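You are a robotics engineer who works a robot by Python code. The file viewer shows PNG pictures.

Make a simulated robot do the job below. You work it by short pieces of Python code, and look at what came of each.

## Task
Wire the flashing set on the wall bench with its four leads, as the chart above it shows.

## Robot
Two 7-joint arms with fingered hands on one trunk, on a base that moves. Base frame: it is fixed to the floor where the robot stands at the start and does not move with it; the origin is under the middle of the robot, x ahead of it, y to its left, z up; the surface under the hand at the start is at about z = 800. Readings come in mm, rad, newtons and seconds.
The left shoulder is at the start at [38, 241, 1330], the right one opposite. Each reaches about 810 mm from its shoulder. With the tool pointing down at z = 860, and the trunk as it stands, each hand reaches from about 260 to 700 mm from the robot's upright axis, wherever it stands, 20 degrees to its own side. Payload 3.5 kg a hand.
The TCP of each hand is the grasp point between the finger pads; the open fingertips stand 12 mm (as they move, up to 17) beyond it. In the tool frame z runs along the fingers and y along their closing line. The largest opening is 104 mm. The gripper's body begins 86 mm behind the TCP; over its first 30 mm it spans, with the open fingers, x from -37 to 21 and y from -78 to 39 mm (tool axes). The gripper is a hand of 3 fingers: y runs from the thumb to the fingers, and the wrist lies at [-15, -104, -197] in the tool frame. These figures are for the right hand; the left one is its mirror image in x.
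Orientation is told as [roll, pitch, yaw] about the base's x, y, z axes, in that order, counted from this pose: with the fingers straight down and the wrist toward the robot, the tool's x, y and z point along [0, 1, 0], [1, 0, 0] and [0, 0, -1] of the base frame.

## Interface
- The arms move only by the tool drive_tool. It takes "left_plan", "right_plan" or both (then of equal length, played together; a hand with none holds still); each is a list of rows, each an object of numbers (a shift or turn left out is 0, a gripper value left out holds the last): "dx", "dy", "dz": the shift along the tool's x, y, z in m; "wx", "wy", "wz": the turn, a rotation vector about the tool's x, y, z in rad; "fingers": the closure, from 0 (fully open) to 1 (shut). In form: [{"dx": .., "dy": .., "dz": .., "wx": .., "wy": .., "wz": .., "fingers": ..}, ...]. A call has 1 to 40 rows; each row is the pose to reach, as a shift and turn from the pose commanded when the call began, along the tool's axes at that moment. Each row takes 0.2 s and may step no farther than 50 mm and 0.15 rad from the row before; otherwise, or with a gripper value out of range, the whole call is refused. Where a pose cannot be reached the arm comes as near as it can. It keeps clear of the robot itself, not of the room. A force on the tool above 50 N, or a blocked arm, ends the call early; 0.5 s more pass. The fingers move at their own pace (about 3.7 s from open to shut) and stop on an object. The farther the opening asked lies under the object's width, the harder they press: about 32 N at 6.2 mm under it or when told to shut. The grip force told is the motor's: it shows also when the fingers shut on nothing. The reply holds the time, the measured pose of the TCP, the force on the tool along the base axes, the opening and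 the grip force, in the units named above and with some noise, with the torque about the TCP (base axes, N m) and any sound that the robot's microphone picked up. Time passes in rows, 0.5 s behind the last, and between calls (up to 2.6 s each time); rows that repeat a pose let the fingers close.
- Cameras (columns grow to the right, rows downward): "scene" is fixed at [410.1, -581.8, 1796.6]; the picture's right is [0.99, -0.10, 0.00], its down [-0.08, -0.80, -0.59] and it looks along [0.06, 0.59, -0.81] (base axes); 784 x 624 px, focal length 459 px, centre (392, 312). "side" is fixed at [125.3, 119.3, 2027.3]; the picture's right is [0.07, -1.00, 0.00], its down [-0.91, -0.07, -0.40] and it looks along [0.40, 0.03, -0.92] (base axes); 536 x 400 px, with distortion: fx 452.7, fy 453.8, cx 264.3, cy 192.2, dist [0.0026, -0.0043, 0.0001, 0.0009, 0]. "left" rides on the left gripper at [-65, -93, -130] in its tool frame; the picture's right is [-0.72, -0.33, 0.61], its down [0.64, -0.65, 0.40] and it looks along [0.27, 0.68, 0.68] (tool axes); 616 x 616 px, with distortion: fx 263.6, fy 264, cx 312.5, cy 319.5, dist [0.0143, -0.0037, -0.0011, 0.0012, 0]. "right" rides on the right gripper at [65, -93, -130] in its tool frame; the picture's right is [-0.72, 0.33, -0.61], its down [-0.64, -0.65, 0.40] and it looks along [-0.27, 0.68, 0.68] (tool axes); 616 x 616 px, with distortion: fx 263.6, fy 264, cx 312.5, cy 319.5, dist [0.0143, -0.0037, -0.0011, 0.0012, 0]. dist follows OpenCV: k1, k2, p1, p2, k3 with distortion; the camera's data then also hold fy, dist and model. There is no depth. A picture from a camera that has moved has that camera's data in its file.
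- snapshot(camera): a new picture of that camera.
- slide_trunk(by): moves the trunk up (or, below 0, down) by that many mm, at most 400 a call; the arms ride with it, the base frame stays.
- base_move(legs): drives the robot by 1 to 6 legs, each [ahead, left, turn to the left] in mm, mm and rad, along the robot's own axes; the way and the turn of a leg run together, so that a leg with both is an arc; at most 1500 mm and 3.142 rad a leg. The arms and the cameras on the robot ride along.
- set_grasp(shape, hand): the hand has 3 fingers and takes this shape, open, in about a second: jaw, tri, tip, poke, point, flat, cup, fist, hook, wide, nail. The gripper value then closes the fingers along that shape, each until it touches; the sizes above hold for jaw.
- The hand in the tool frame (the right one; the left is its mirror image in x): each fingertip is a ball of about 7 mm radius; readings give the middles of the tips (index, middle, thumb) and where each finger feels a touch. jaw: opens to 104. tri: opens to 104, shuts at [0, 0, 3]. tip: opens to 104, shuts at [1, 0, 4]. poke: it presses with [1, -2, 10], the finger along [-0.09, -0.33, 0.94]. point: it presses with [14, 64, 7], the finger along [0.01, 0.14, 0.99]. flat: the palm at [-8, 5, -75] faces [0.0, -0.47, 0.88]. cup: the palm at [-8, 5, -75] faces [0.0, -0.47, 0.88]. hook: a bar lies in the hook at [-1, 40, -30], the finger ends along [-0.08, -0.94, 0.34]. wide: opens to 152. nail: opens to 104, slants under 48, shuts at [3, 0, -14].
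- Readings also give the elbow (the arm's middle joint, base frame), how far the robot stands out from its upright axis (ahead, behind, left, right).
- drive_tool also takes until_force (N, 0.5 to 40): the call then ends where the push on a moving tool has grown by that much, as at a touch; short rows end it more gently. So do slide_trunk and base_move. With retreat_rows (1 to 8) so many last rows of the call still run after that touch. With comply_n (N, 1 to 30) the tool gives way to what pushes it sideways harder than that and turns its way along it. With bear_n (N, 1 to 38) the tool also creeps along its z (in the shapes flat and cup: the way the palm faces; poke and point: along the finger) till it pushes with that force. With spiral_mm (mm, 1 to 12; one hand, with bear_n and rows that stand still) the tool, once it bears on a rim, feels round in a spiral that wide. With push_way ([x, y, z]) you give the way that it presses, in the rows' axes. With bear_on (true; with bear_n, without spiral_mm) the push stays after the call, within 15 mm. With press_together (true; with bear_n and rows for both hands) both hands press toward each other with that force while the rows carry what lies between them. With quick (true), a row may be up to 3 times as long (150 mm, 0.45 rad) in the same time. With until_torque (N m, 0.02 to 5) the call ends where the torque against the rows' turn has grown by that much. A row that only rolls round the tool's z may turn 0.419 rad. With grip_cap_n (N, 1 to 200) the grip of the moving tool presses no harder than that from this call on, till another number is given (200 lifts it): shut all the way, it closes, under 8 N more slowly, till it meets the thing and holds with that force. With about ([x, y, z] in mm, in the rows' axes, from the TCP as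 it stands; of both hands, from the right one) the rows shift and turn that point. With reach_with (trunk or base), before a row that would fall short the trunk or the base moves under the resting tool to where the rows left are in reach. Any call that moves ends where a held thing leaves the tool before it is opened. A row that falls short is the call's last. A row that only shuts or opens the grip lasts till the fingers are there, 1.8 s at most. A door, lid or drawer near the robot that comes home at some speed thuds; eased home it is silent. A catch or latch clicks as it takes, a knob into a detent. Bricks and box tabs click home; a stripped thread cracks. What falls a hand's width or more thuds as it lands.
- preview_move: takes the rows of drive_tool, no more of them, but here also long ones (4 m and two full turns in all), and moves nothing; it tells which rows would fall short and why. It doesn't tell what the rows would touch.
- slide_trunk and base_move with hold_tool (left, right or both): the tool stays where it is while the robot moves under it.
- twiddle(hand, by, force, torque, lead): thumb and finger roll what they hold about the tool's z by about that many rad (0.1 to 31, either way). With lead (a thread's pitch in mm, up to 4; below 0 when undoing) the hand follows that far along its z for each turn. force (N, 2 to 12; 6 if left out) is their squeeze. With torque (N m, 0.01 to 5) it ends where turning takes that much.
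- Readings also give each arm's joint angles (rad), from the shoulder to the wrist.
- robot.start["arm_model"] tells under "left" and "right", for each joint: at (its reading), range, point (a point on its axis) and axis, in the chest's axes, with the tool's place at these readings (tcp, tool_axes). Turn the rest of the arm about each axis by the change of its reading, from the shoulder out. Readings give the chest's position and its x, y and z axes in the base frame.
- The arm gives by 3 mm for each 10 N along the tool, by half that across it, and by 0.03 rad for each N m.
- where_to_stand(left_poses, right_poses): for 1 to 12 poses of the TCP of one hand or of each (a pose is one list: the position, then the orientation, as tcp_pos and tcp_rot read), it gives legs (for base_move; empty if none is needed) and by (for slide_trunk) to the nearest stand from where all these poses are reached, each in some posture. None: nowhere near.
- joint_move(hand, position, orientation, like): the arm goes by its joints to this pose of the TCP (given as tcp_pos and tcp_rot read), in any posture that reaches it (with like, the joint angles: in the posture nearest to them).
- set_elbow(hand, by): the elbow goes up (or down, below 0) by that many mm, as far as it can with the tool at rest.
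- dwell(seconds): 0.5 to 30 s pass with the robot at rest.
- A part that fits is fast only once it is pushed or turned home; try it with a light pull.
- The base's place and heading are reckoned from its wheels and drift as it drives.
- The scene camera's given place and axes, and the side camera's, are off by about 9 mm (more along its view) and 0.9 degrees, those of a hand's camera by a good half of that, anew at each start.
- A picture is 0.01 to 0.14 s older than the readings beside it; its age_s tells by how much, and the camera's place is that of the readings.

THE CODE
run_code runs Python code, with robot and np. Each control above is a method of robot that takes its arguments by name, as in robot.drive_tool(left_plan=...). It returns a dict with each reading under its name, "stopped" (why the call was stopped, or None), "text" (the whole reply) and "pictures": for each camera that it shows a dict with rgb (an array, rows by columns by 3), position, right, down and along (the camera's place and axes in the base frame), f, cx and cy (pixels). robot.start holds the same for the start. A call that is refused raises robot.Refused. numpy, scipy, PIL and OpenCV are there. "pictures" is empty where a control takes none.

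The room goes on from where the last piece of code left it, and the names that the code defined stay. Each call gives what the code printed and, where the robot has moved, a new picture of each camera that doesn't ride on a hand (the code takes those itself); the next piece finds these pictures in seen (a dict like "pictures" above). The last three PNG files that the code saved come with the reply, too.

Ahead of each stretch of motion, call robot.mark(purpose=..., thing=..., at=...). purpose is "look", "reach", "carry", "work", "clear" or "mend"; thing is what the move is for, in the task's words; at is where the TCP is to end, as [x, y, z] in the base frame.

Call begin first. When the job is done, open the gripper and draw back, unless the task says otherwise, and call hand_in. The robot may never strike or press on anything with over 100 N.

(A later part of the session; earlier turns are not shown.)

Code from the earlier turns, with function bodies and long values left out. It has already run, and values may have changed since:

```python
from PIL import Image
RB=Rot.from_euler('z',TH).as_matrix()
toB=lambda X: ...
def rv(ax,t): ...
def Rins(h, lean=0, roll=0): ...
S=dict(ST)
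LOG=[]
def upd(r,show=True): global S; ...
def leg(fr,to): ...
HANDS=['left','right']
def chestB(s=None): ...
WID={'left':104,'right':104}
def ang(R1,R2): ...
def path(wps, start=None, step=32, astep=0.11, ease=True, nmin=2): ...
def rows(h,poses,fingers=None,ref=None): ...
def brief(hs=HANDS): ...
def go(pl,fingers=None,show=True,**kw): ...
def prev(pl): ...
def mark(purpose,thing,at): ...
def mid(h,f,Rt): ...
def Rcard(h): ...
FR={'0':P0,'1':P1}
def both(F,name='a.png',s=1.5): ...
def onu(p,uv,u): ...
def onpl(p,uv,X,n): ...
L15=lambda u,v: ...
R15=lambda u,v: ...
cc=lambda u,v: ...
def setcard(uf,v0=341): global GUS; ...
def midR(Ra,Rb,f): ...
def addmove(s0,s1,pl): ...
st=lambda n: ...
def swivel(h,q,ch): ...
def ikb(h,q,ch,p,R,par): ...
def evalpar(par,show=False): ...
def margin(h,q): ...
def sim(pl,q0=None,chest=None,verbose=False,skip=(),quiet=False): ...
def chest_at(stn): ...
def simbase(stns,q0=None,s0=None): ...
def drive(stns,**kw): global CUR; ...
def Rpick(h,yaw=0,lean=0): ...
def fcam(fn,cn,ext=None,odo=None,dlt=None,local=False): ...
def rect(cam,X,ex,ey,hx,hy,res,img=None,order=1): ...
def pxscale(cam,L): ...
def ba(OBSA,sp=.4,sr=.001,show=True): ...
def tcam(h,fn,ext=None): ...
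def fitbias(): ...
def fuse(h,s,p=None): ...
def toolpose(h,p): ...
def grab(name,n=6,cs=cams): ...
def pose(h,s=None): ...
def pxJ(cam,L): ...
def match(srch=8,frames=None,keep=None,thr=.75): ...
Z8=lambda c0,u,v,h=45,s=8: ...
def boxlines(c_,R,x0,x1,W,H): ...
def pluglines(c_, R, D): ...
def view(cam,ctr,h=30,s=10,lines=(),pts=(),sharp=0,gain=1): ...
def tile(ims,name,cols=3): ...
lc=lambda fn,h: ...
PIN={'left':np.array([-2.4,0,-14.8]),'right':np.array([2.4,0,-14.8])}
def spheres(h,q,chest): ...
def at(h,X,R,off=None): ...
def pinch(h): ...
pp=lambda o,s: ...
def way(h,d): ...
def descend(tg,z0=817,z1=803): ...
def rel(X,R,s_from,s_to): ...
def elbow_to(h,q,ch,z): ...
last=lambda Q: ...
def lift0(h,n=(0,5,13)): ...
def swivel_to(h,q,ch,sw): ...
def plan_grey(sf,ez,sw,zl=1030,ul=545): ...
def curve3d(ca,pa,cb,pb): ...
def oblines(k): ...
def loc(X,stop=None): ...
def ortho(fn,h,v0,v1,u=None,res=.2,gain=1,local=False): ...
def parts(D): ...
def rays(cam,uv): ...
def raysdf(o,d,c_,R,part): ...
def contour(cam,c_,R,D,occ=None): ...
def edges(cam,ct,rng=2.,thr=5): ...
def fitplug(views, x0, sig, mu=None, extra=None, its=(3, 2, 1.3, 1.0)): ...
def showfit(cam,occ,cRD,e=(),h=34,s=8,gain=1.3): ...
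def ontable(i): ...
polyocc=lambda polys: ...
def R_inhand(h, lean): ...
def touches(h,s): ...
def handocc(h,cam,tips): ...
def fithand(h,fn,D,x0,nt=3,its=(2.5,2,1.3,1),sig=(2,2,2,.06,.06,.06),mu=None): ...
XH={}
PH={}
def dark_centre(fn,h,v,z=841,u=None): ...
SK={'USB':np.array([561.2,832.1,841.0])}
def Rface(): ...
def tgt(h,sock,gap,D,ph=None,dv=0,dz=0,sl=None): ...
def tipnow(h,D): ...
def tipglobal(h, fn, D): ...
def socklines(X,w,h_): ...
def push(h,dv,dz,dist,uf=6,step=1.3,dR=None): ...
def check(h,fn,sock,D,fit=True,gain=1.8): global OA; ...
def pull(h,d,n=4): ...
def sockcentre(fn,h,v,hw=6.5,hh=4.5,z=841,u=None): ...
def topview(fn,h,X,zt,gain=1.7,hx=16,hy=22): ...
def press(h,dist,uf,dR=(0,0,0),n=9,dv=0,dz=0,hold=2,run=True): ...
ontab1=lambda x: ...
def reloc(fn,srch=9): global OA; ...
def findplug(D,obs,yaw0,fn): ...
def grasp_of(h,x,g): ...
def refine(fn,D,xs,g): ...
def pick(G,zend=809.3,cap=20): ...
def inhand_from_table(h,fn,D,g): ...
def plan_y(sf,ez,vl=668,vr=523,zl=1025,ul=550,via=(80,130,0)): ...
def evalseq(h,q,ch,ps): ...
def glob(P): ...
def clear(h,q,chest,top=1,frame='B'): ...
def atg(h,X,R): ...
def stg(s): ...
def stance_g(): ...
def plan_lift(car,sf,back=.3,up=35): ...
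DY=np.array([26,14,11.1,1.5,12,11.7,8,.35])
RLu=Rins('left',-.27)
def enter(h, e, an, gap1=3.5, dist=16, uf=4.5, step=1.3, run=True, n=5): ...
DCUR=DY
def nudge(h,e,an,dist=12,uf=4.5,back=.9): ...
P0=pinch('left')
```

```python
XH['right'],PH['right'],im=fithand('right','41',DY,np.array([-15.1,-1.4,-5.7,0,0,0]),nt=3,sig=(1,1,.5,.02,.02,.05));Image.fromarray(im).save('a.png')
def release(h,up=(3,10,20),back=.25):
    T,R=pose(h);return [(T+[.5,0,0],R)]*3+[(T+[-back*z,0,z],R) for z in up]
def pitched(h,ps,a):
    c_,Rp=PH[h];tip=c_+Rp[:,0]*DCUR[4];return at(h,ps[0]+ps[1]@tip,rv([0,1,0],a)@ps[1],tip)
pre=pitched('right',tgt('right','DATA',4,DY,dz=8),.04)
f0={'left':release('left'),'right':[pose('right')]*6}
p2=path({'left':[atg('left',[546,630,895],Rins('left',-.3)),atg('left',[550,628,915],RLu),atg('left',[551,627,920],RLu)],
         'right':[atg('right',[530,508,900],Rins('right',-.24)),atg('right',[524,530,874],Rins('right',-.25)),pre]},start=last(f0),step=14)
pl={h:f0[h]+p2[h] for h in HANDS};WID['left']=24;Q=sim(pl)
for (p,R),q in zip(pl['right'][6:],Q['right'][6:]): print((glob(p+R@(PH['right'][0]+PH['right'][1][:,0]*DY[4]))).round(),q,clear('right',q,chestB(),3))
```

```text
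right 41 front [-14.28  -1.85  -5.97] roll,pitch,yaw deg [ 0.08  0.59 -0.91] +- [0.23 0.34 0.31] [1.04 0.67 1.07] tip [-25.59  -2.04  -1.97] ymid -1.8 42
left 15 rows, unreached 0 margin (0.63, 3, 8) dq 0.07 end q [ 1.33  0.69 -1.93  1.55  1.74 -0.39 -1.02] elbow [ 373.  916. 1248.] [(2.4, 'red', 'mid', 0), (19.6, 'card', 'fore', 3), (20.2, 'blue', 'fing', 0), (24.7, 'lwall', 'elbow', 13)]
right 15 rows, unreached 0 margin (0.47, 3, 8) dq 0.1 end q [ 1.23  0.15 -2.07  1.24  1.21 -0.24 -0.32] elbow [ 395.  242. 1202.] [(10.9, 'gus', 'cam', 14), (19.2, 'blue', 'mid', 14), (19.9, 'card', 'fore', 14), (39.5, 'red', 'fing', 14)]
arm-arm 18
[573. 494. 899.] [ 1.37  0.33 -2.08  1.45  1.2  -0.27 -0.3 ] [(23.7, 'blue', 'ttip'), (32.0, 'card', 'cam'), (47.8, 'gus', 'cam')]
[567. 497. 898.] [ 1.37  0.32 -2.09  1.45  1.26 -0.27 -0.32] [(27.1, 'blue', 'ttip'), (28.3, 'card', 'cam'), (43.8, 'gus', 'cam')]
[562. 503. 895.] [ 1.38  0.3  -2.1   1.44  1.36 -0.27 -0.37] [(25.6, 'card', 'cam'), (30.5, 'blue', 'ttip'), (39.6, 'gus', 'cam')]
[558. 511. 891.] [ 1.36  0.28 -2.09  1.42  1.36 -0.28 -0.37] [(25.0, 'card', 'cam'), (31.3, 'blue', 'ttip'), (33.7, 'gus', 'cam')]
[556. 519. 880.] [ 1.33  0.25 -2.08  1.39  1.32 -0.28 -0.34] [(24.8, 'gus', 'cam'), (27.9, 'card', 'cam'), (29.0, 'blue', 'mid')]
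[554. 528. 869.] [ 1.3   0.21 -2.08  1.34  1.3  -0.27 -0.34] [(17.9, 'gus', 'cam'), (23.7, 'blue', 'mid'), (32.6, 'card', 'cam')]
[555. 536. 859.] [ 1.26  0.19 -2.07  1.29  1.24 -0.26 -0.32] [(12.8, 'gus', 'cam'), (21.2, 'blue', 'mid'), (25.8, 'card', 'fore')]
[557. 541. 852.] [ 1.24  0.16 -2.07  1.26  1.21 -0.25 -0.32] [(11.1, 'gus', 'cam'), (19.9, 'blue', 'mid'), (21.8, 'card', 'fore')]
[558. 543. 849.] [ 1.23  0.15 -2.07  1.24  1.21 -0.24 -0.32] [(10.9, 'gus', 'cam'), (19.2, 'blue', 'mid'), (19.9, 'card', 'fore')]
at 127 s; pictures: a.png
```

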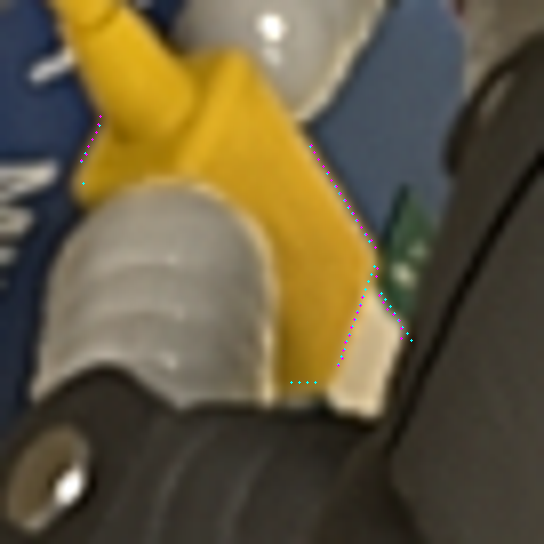

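```python
f0={'left':release('left')}
p2=path({'left':[atg('left',[548,629,898],Rins('left',-.3)),atg('left',[553,628,932],RLu)]},start=last(f0),step=18)
pl={'left':f0['left']+p2['left']};sim(pl)
mark('clear','yellow lead plug in flasher UART',pl['left'][-1][0])
go(pl,.77)
F=grab('42',10);reloc('42',4);both(F)
tile([ortho('42','left',500,760,res=.2,gain=1.8),ortho('42','right',420,680,res=.2,gain=1.8,u=561.7)],'b.png',1)
```

```text
left 12 rows, unreached 0 margin (0.63, 3, 8) dq 0.08 end q [ 1.35  0.7  -1.93  1.58  1.74 -0.41 -1.  ] elbow [ 373.  919. 1256.] [(2.4, 'red', 'mid', 0), (19.6, 'card', 'fore', 3), (20.2, 'blue', 'fing', 0), (21.5, 'lwall', 'elbow', 11)]
arm-arm 31
t 131.1 stopped None stance [ 87.99 511.05  -0.02] chest z 1330.7
  | right_touch: [[1.7, 6.1, -10.6], -, [2.2, -8.7, -12.1]]
  | left joints allow a turn about the tool's z of: [2.793, 0.0]
  | stops so far: 1
left pos [561.54 625.38 918.41] rpy [0.272, 0.003, -1.591] F [ 0.34 -0.25  0.3 ] M [ 0.02 -0.01  0.01] w 23.0 grip 0.0
   q [ 1.36  0.7  -1.93  1.58  1.73 -0.41 -0.99] elbow [ 374.  917. 1257.] tips [[-2.3, 18.8, -12.5], [9.0, -3.3, -47.4], [-0.9, -19.9, -14.7]]
odo [ 2.81 -1.5  15.15] {'left': 14, 'right': 9}
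at 131 s; pictures: scene, side, a.png, b.png
```

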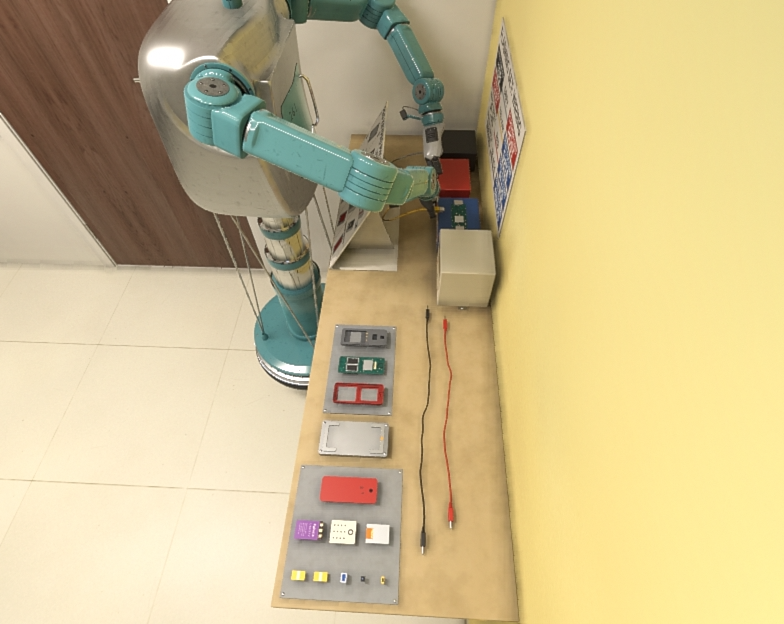

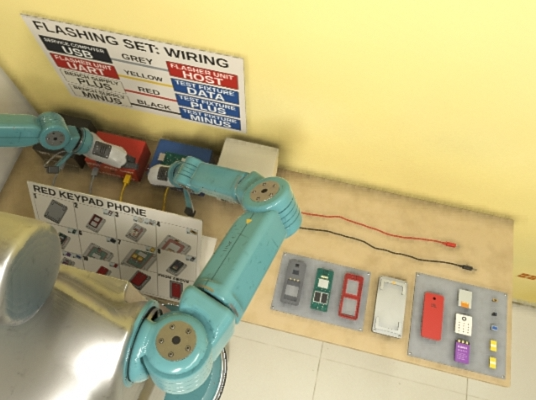

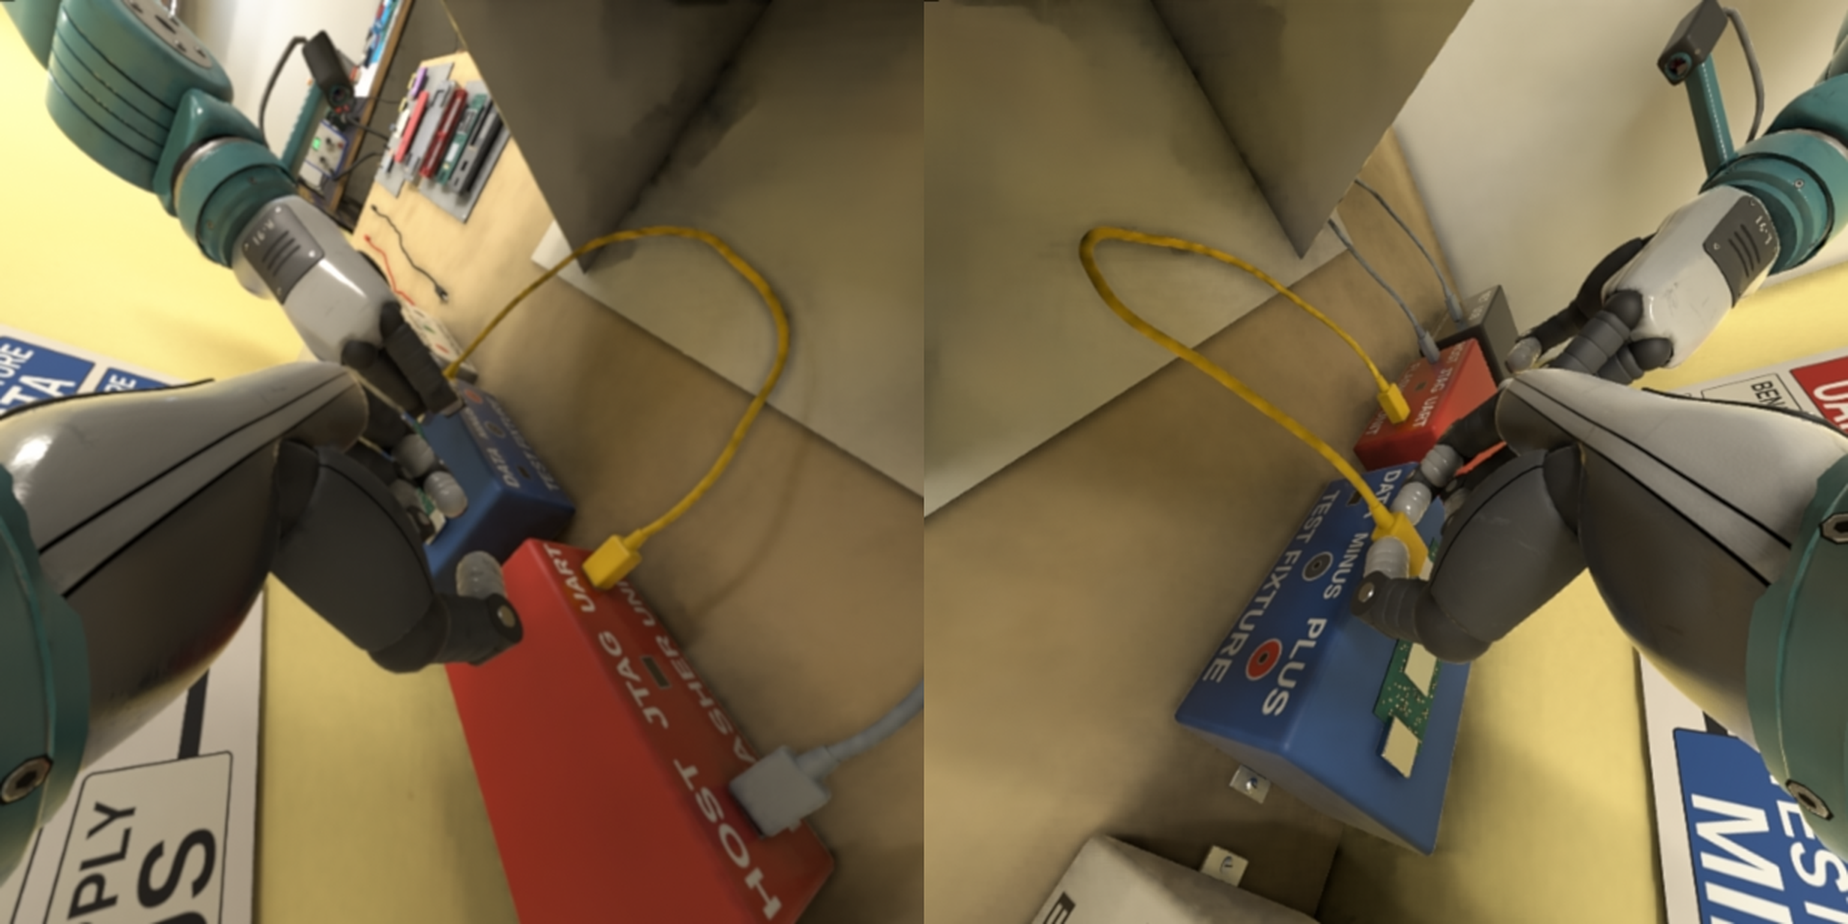

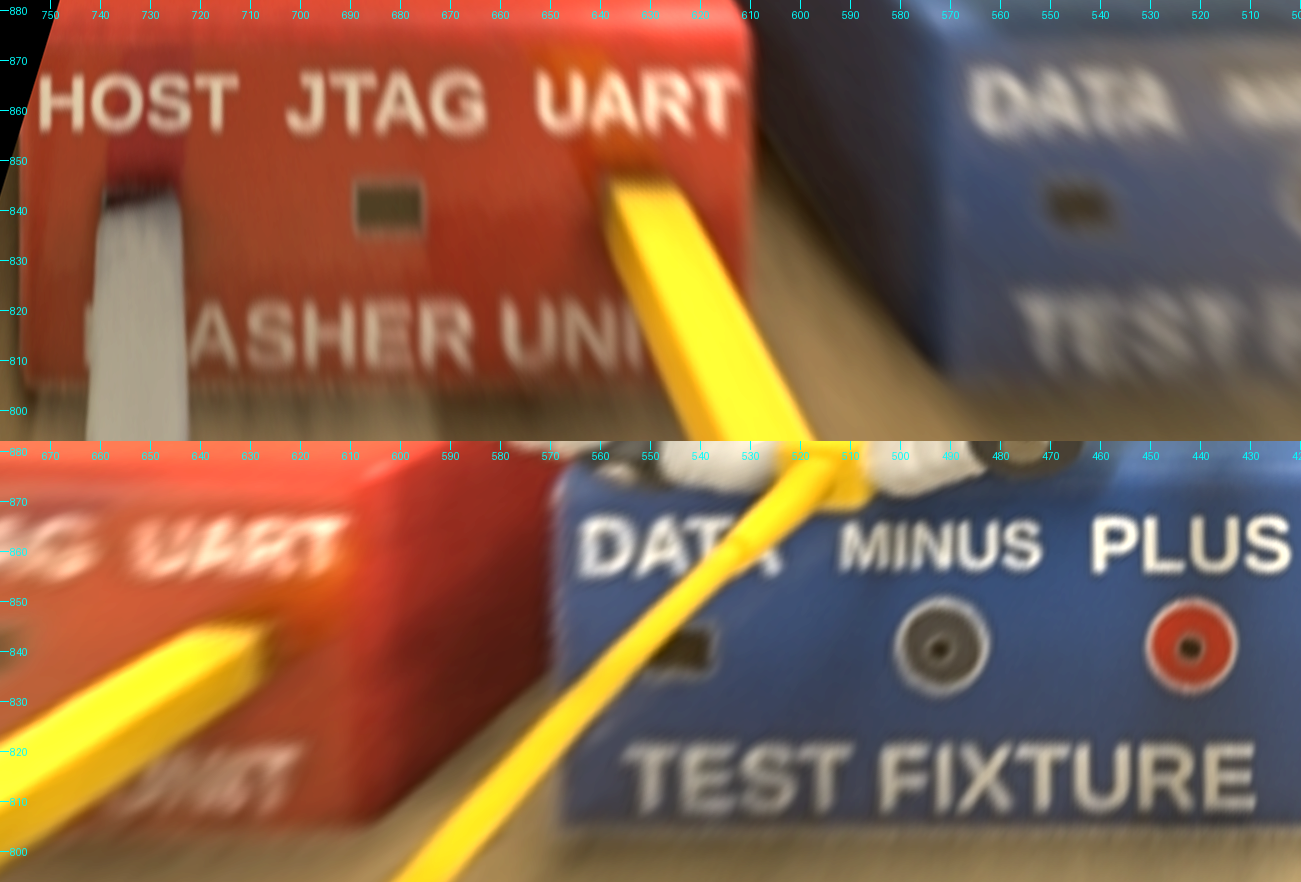

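```python
SK.update({'DATA':np.array([561.7,543.6,840.3]),'FM':np.array([561.7,491.9,840.5]),'FP':np.array([561.7,441.9,840.5])})
print([sockcentre('42','right',v,5,5,u=561.7).round(2).tolist() for v in (492.1,441.3)],sockcentre('42','left',543.6,u=561.7))
XH['right'],PH['right'],im=fithand('right','42',DY,np.array([-14.5,-1.6,-5.8,0,0,0]),nt=3,sig=(1,1,.5,.02,.02,.05))
pre=pitched('right',tgt('right','DATA',3.8,DY,dz=.5),.03)
pl=path({'right':[atg('right',[530,508,900],Rins('right',-.24)),atg('right',[525,532,872],Rins('right',-.25)),pre]},step=12)
pl['right']+=[pre];sim(pl)
mark('carry','yellow lead plug to fixture DATA',pre[0])
go(pl,1,grip_cap_n=20)
print(clear('right',S['right_joint angles'],chestB(),3))
e,an=check('right','43','DATA',DY,fit=False);both(FR['43'],'b.png')
x_,p_,im=fithand('right','43',DY,np.array([-14.5,-1.6,-5.8,0,0,0]),nt=2,sig=(1,1,.5,.02,.02,.05))
print([sockcentre('43','right',v,5,5,u=561.7).round(2).tolist() for v in (492.1,441.3)])
```

```text
[[561.7, 491.75, 840.95, 0.91], [561.7, 441.75, 841.15, 0.92]] [561.7  543.5  839.7    0.89]
right 42 front [-14.25  -2.08  -6.09] roll,pitch,yaw deg [ 0.48  0.34 -1.42] +- [0.23 0.31 0.31] [1.04 0.71 0.96] tip [-25.57  -2.38  -2.14] ymid -1.83 43
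right 11 rows, unreached 0 margin (0.46, 3, 2) dq 0.13 end q [ 1.21  0.13 -2.08  1.2   1.25 -0.23 -0.38] elbow [ 393.  246. 1197.] [(9.3, 'gus', 'cam', 9), (16.8, 'card', 'fore', 10), (19.0, 'blue', 'mid', 9), (37.2, 'table', 'tip', 9)]
arm-arm 30
t 133.3 stopped None stance [ 87.99 511.05  -0.02] chest z 1330.9
  | right_touch: [[1.6, 5.6, -9.9], -, [2.3, -9.3, -11.9]]
  | right joints allow a turn about the tool's z of: [0.0, 0.0]
  | stops so far: 1
right pos [536.57 547.47 831.01] rpy [-0.306, 0.009, 1.584] F [ 0.25 -0.26  0.5 ] M [0.01 0.   0.02] w 9.0 grip 8.6
   q [ 1.18  0.15 -2.01  1.2   1.24 -0.27 -0.43] elbow [ 388.  246. 1189.] tips [[3.4, 10.4, -12.6], [-8.3, -1.1, -58.1], [3.1, -15.0, -15.1]]
[(10.0, 'gus', 'cam'), (14.0, 'card', 'fore'), (18.5, 'blue', 'mid')]
matches 2 dlt [ 0.29 -0.03  0.35  0.   -0.   -0.  ] odo [ 2.82 -1.46 15.05]
right 43 front [-14.71  -2.7   -6.27] roll,pitch,yaw deg [ 0.69  0.12 -2.75] +- [0.28 0.41 0.44] [1.95 0.91 1.18] tip [-26.04  -3.27  -2.36] ymid -1.74 44
tip - socket [-3.46  1.27  0.83] angles [-0.07  1.69  0.14] by readings [-3.73  1.36  0.49]
view origin 288 336
view origin 186 234
right 43 front [-14.81  -2.38  -6.03] roll,pitch,yaw deg [ 0.17  0.29 -2.18] +- [0.23 0.32 0.32] [1.02 0.72 1.01] tip [-26.13  -2.84  -2.08] ymid -1.74 45
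[[561.7, 492.4, 840.8, 0.86], [561.7, 442.8, 840.7, 0.45]]
at 133 s; pictures: scene, side, a.png, b.png
```

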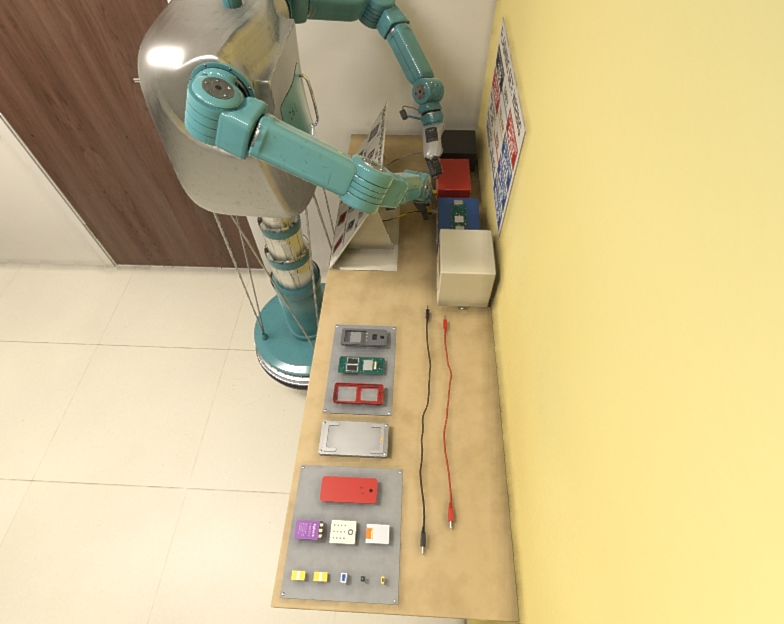

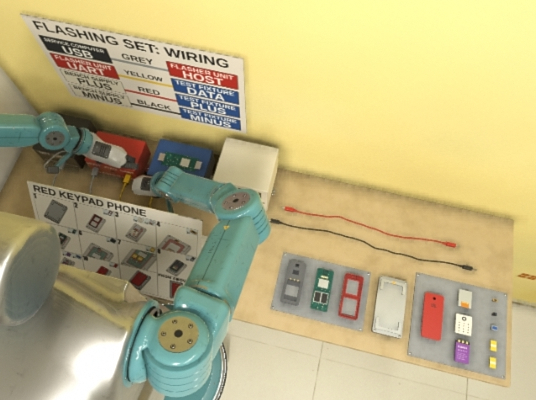

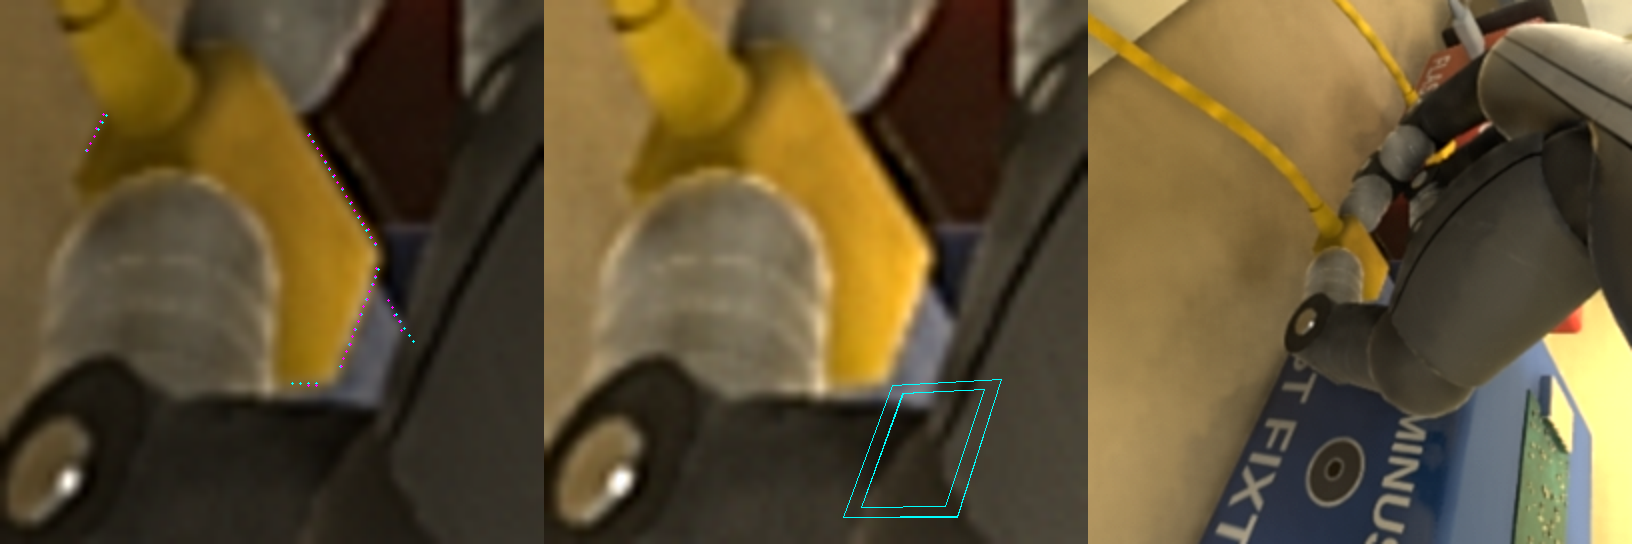

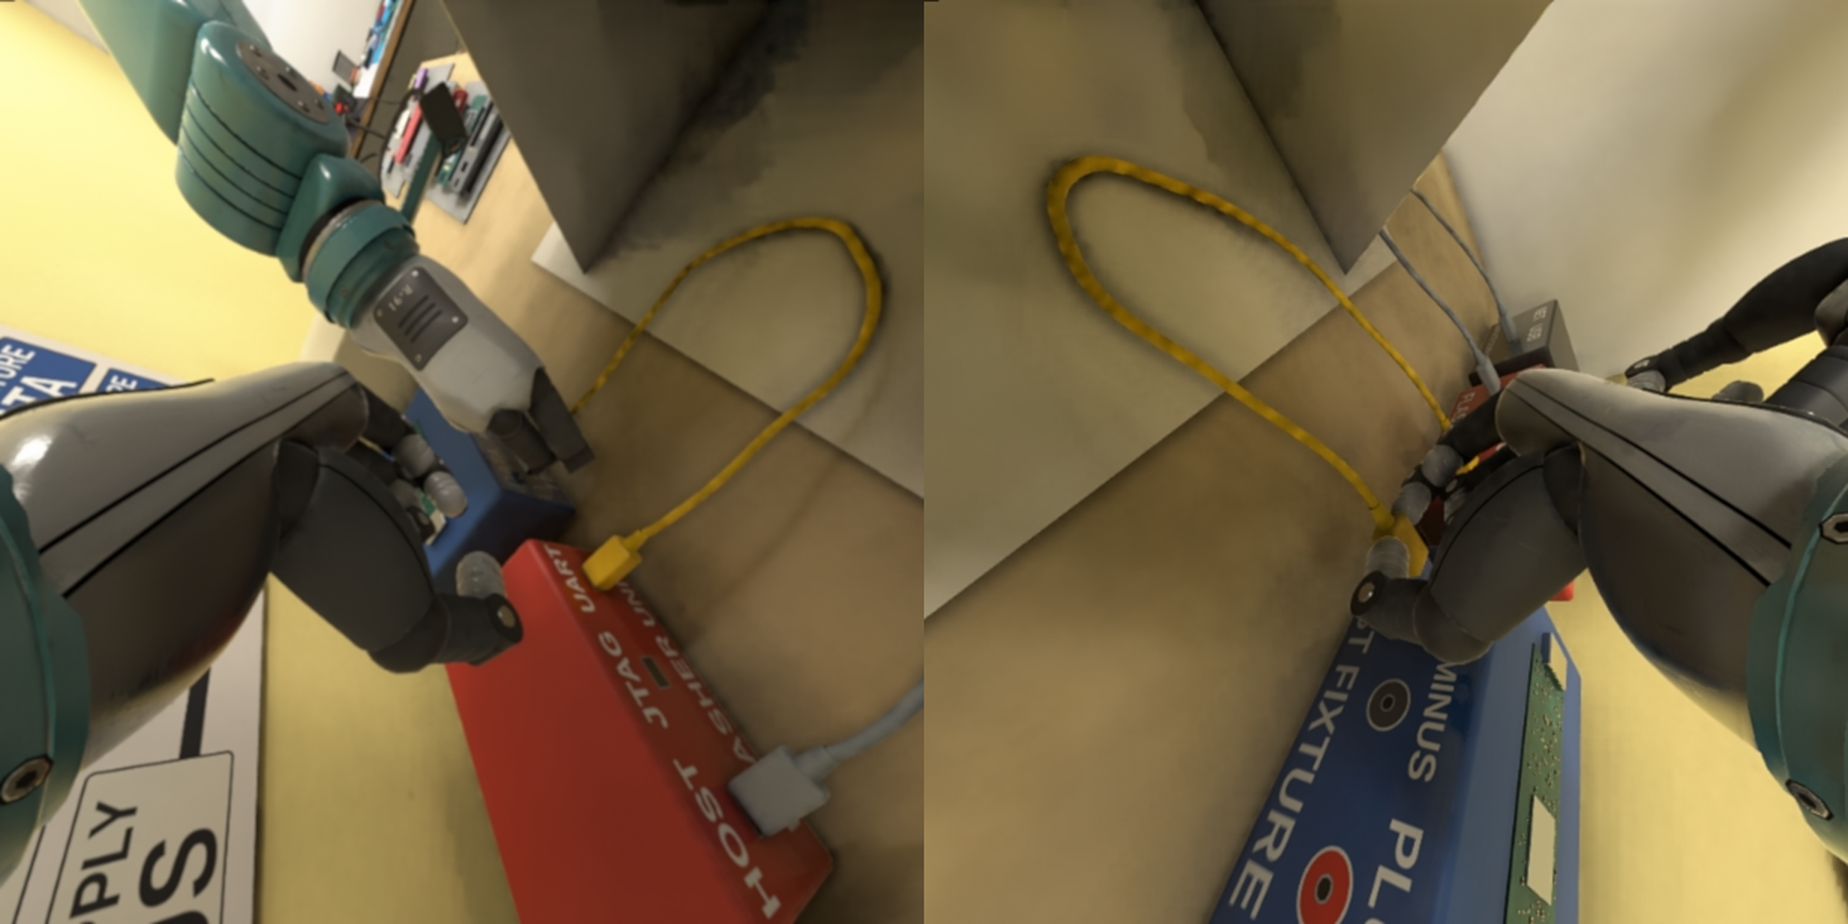

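```python
XH['right'],PH['right']=x_,p_
tp,an=tipglobal('right','43',DY);e=tp-np.array([561.7,544.0,840.3]);print(e,an)
mark('work','yellow lead plug into fixture DATA',tgt('right','DATA',-11,DY)[0])
S0=enter('right',e,an,gap1=2,n=3)
e,an=check('right','44','DATA',DY,fit=True)
print([sockcentre('44','right',v,5,5,u=561.7).round(2).tolist() for v in (492.1,)])
```

```text
[-2.9   0.42  0.95] [-0.38  1.63 -0.61]
right 15 rows, unreached 0 margin (0.51, 3, 12) dq 0.05 end q [ 1.19  0.12 -2.05  1.12  1.42 -0.22 -0.6 ] elbow [ 392.  251. 1192.] [(3.1, 'blue', 'mid', 14), (6.7, 'gus', 'cam', 2), (9.1, 'card', 'fore', 2), (26.6, 'red', 'fing', 14)]
arm-arm 35
t 136.4 stopped stopped in row 13 (right hand): the force on the tool changed by as much as was asked; the commanded pose now lies on the row's line, as far along as the tool got stance [ 87.99 511.05  -0.02] chest z 1330.9
  | right_touch: [[1.0, 6.2, -10.1], -, [2.0, -9.1, -10.2]]
  | right joints allow a turn about the tool's z of: [0.0, 0.0]
  | stops so far: 1
  | stopped in row 13 (right hand): the force on the tool changed by as much as was asked; the commanded pose now lies on the row's line, as far along as the tool got
right pos [546.41 547.2  828.23] rpy [-0.331, 0.001, 1.594] F [-1.47  0.98  1.1 ] M [ 0.02 -0.05  0.01] w 8.5 grip 20.4
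   q [ 1.15  0.14 -1.98  1.15  1.32 -0.26 -0.57] elbow [ 384.  244. 1184.] tips [[2.7, 11.2, -12.8], [-8.3, -1.1, -58.1], [4.3, -14.0, -15.4]]
tip - socket by readings [ 6.71  0.45 -1.25]
matches 2 dlt [-0.2   0.17  0.65  0.   -0.    0.  ] odo [ 2.89 -1.41 15.14]
right 44 front [-14.64  -2.23  -6.49] roll,pitch,yaw deg [ 0.85 -0.48 -2.03] +- [0.39 0.63 0.65] [2.19 1.62 1.89] tip [-26.02  -2.66  -2.69] ymid -1.55 38
tip - socket [ 5.94  1.29 -0.41] angles [ 0.86 -0.53  0.2 ] by readings [ 6.16  1.03 -1.06]
view origin 288 336
view origin 186 234
[[561.7, 491.75, 840.3, 0.87]]
at 136 s; pictures: scene, side, a.png
```

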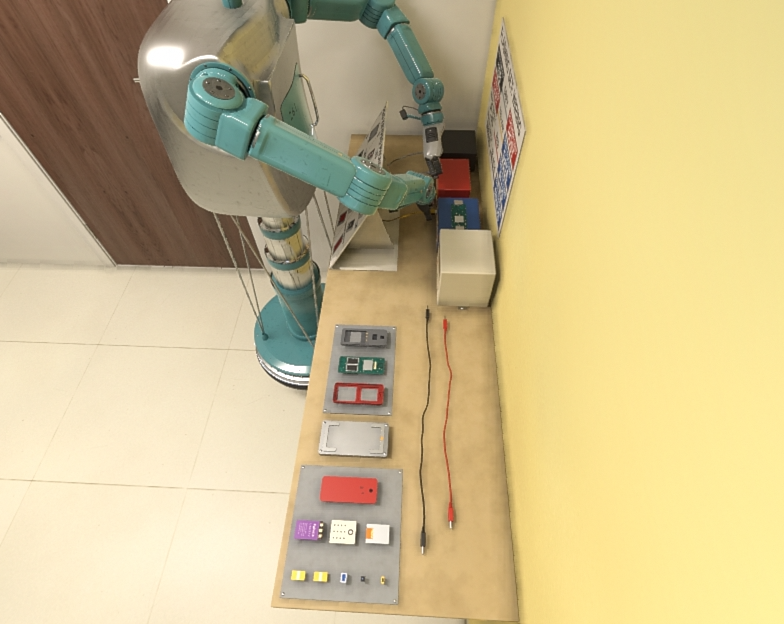

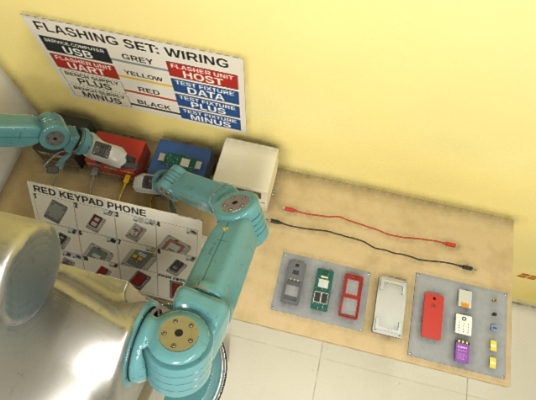

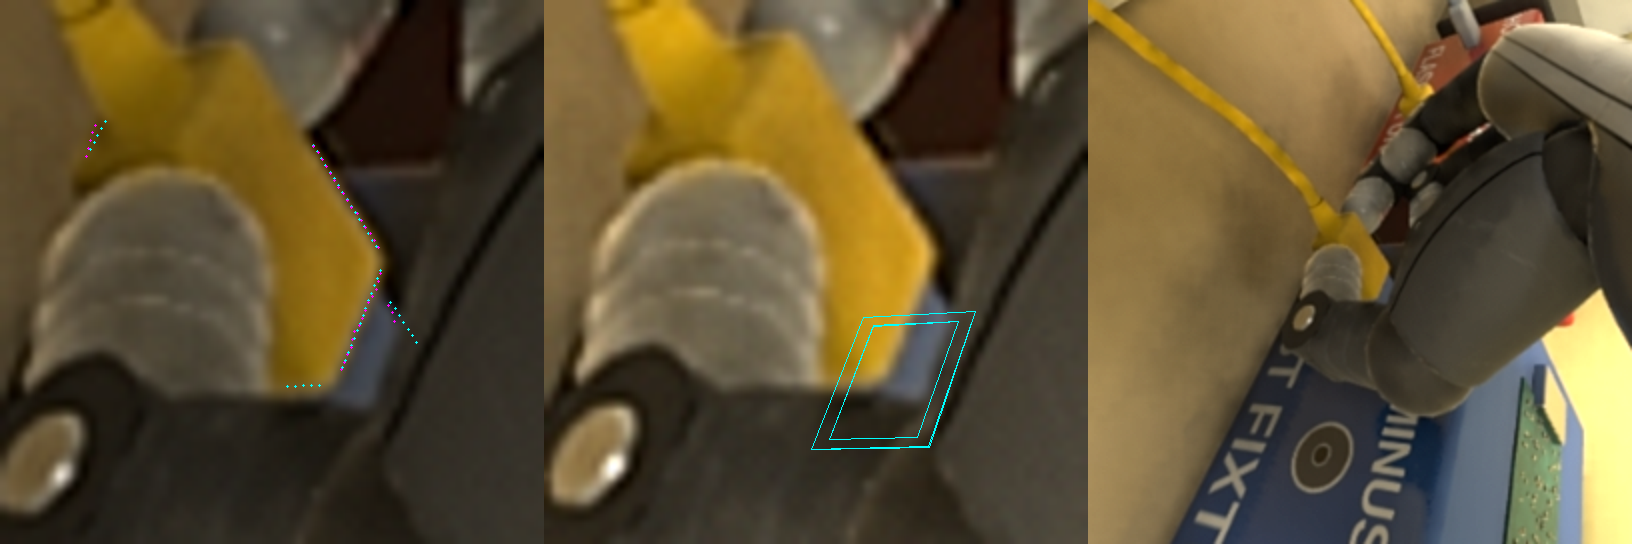

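```python
P0=pinch('right');press('right',13.5,17,n=10)
print('snap' in S['text'],pinch('right')-P0)
if 'snap' in S['text']:
    f=-(toB(np.array(S['right_mean force']))-toB(np.zeros(3)))[0];print('push',f)
    pull('right',(f+3)/1.4)
F=grab('45',8);tile([view(fcam('45','right'),(322,370),34,8,socklines(SK['DATA'],14,11),sharp=1,gain=2),view(fcam('45','right'),(322,370),136,2,gain=1.5)],'a.png')
```

```text
right 12 rows, unreached 0 margin (0.52, 2, 8) dq 0.02 end q [ 1.14  0.12 -1.96  1.07  1.51 -0.27 -0.77] elbow [ 386.  251. 1182.] [(-3.6, 'blue', 'mid', 9), (14.2, 'card', 'fore', 0), (16.3, 'gus', 'cam', 0), (21.7, 'red', 'fing', 9)]
arm-arm 34
t 139.0 stopped stopped in row 10 (right hand): the force on the tool changed by as much as was asked; the commanded pose now lies on the row's line, as far along as the tool got stance [ 88.09 511.07  -0.02] chest z 1330.9
  | right_touch: [[5.0, 6.3, -9.3], -, [2.0, -8.8, -11.8]]
  | right joints allow a turn about the tool's z of: [0.0, 0.0]
  | stops so far: 1
  | stopped in row 10 (right hand): the force on the tool changed by as much as was asked; the commanded pose now lies on the row's line, as far along as the tool got
right pos [551.7  545.46 828.31] rpy [-0.329, 0.001, 1.595] F [-3.82 -0.82 -0.9 ] M [ 0.01 -0.03  0.  ] w 8.3 grip 19.9
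   q [ 1.15  0.14 -1.99  1.12  1.42 -0.25 -0.67] elbow [ 386.  247. 1185.] tips [[5.2, 11.0, -12.8], [-8.3, -1.1, -58.1], [4.3, -14.0, -15.4]]
False [ 5.33 -1.75  0.1 ]
view origin 288 336
view origin 186 234
at 139 s; pictures: scene, side, a.png
```

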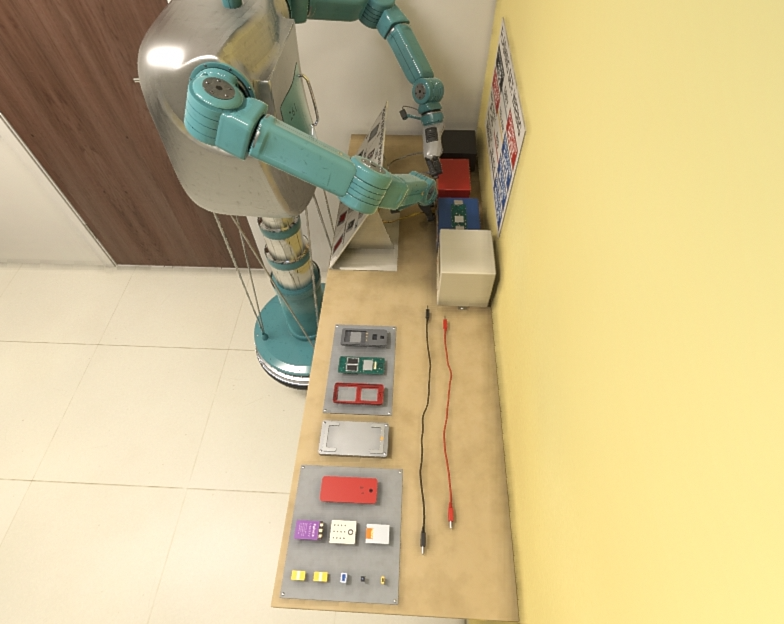

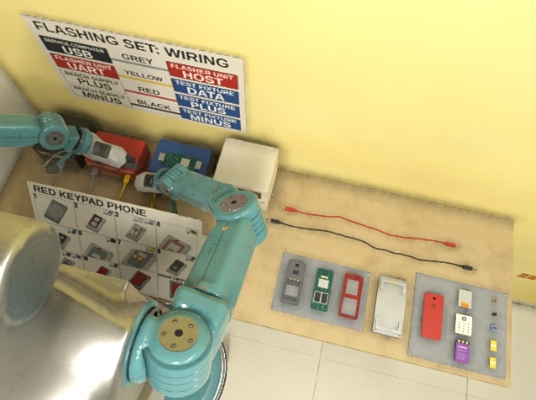

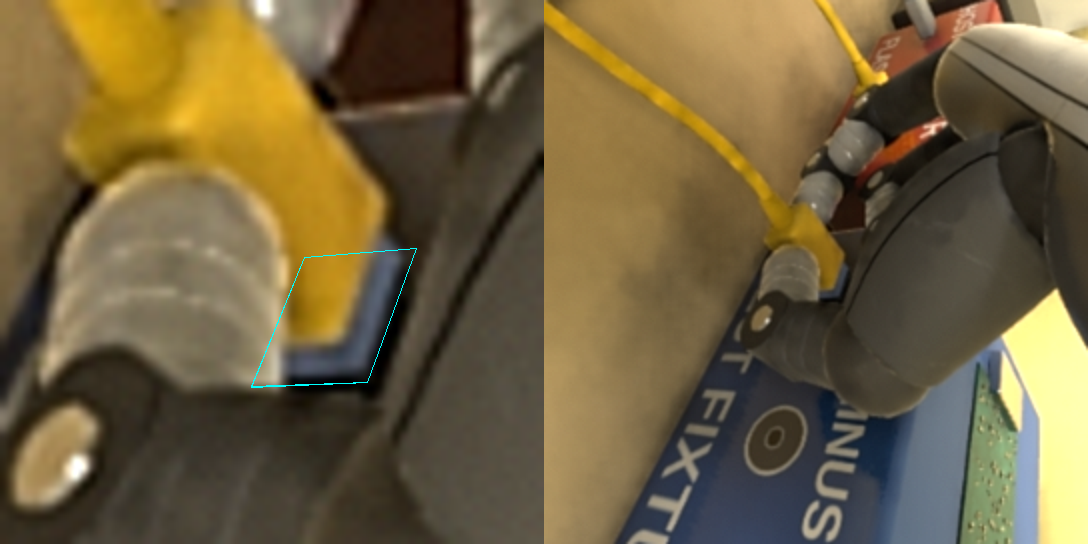

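```python
XH['right']=np.array([-11,-1,-7,0,0,0.])
e,an=check('right','46','DATA',DY,fit=True)
print([sockcentre('46','right',v,5,5,u=561.7).round(2).tolist() for v in (492.1,)])
print(clear('right',S['right_joint angles'],chestB(),3))
T,R=pose('right');print('mid contact point',glob(T+R@[-18.5,24,-29]),glob(pinch('right')))
tile([view(fcam('46','left'),SK['DATA']+[-10,0,15],50,7,sharp=1,gain=2.2),view(fcam('46','right'),(335,340),50,7,sharp=1,gain=2.2)],'b.png')
```

```text
matches 1 dlt [-0.26  0.07 -0.02 -0.   -0.    0.  ] odo [ 2.95 -1.43 15.31]
right 46 front [-11.63  -0.69  -7.36] roll,pitch,yaw deg [0.26 9.36 1.8 ] +- [0.41 0.55 0.59] [1.77 0.75 1.75] tip [-22.19  -0.31  -1.68] ymid -1.2 39
tip - socket [ 7.87  1.75 -3.26] angles [0.04 9.44 4.04] by readings [ 8.15  1.55 -3.24]
view origin 288 336
view origin 186 234
[[561.7, 491.75, 841.25, 0.86]]
[(4.2, 'blue', 'mid'), (16.4, 'card', 'fore'), (20.1, 'gus', 'cam')]
mid contact point [556.57 569.1  861.72] [542.32 544.51 841.55]
view origin 294 253
view origin 285 290
at 139 s; pictures: a.png, b.png
```

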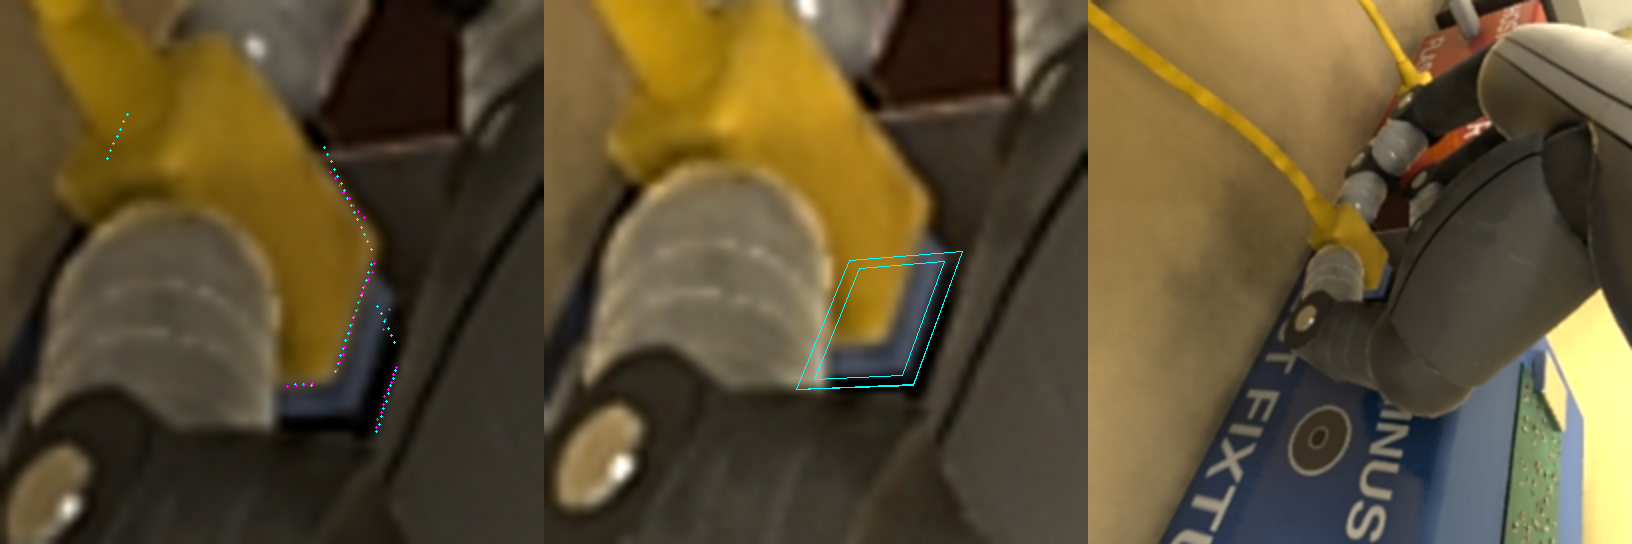

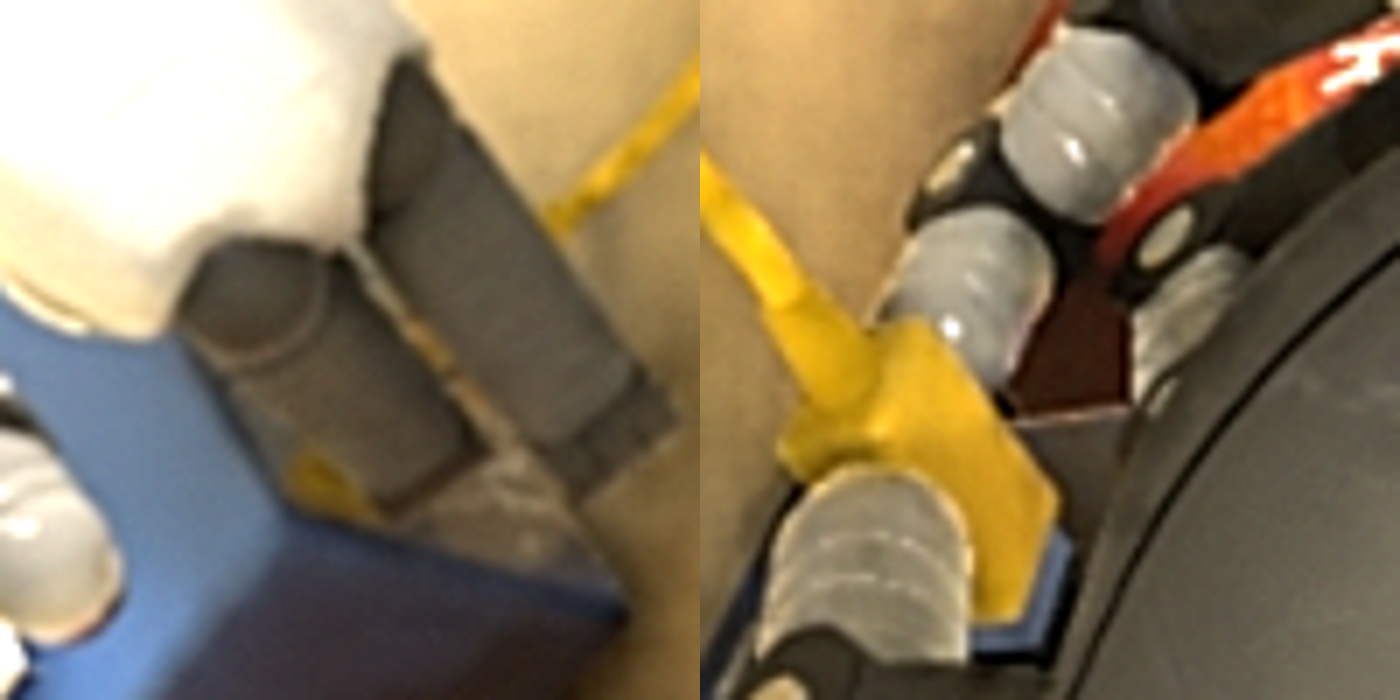

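```python
Db=DY.copy();Db[4:]=[.3,1,1,.1]
x_,p_,im=fithand('right','46',Db,np.array([-11.3,-1.5,-7.5,0,0,0]),nt=1,sig=(2,2,2,.04,.06,.06),its=(4,2.5,1.5,1))
Image.fromarray(im).save('a.png')
XH['right'],PH['right']=x_,p_
tp,an=tipglobal('right','46',DY);print(tp-SK['DATA'],an)
upd(robot.dwell(seconds=.5),False);brief(['right']);print(RB.T@np.array(S['right_mean force']))
```

```text
right 46 front [-11.54  -0.82  -8.86] roll,pitch,yaw deg [ 1.16 -1.19  1.39] +- [0.35 0.61 0.61] [1.81 1.91 1.98] tip [-11.83  -0.81  -8.77] ymid -1.15 39
[7.47 1.52 0.34] [ 1.14 -1.09  3.64]
t 139.5 stopped None stance [ 87.99 511.05  -0.02] chest z 1330.9
  | left_mean force: [0.26, 0.02, -0.15]
  | right_mean force: [-3.71, -0.21, -1.68]
  | right_touch: [[3.0, 6.0, -8.1], -, [2.0, -9.4, -11.4]]
  | stops so far: 1
right pos [551.39 545.54 828.64] rpy [-0.328, 0.001, 1.595] F [-2.22  0.55 -3.5 ] M [ 0.02 -0.02  0.01] w 8.3 grip 20.4
   q [ 1.16  0.14 -1.99  1.12  1.41 -0.26 -0.65] elbow [ 388.  246. 1182.] tips [[5.2, 11.0, -12.8], [-8.3, -1.1, -58.1], [4.3, -14.0, -15.4]]
[-3.63 -0.8  -1.68]
at 140 s; pictures: scene, side, a.png
```

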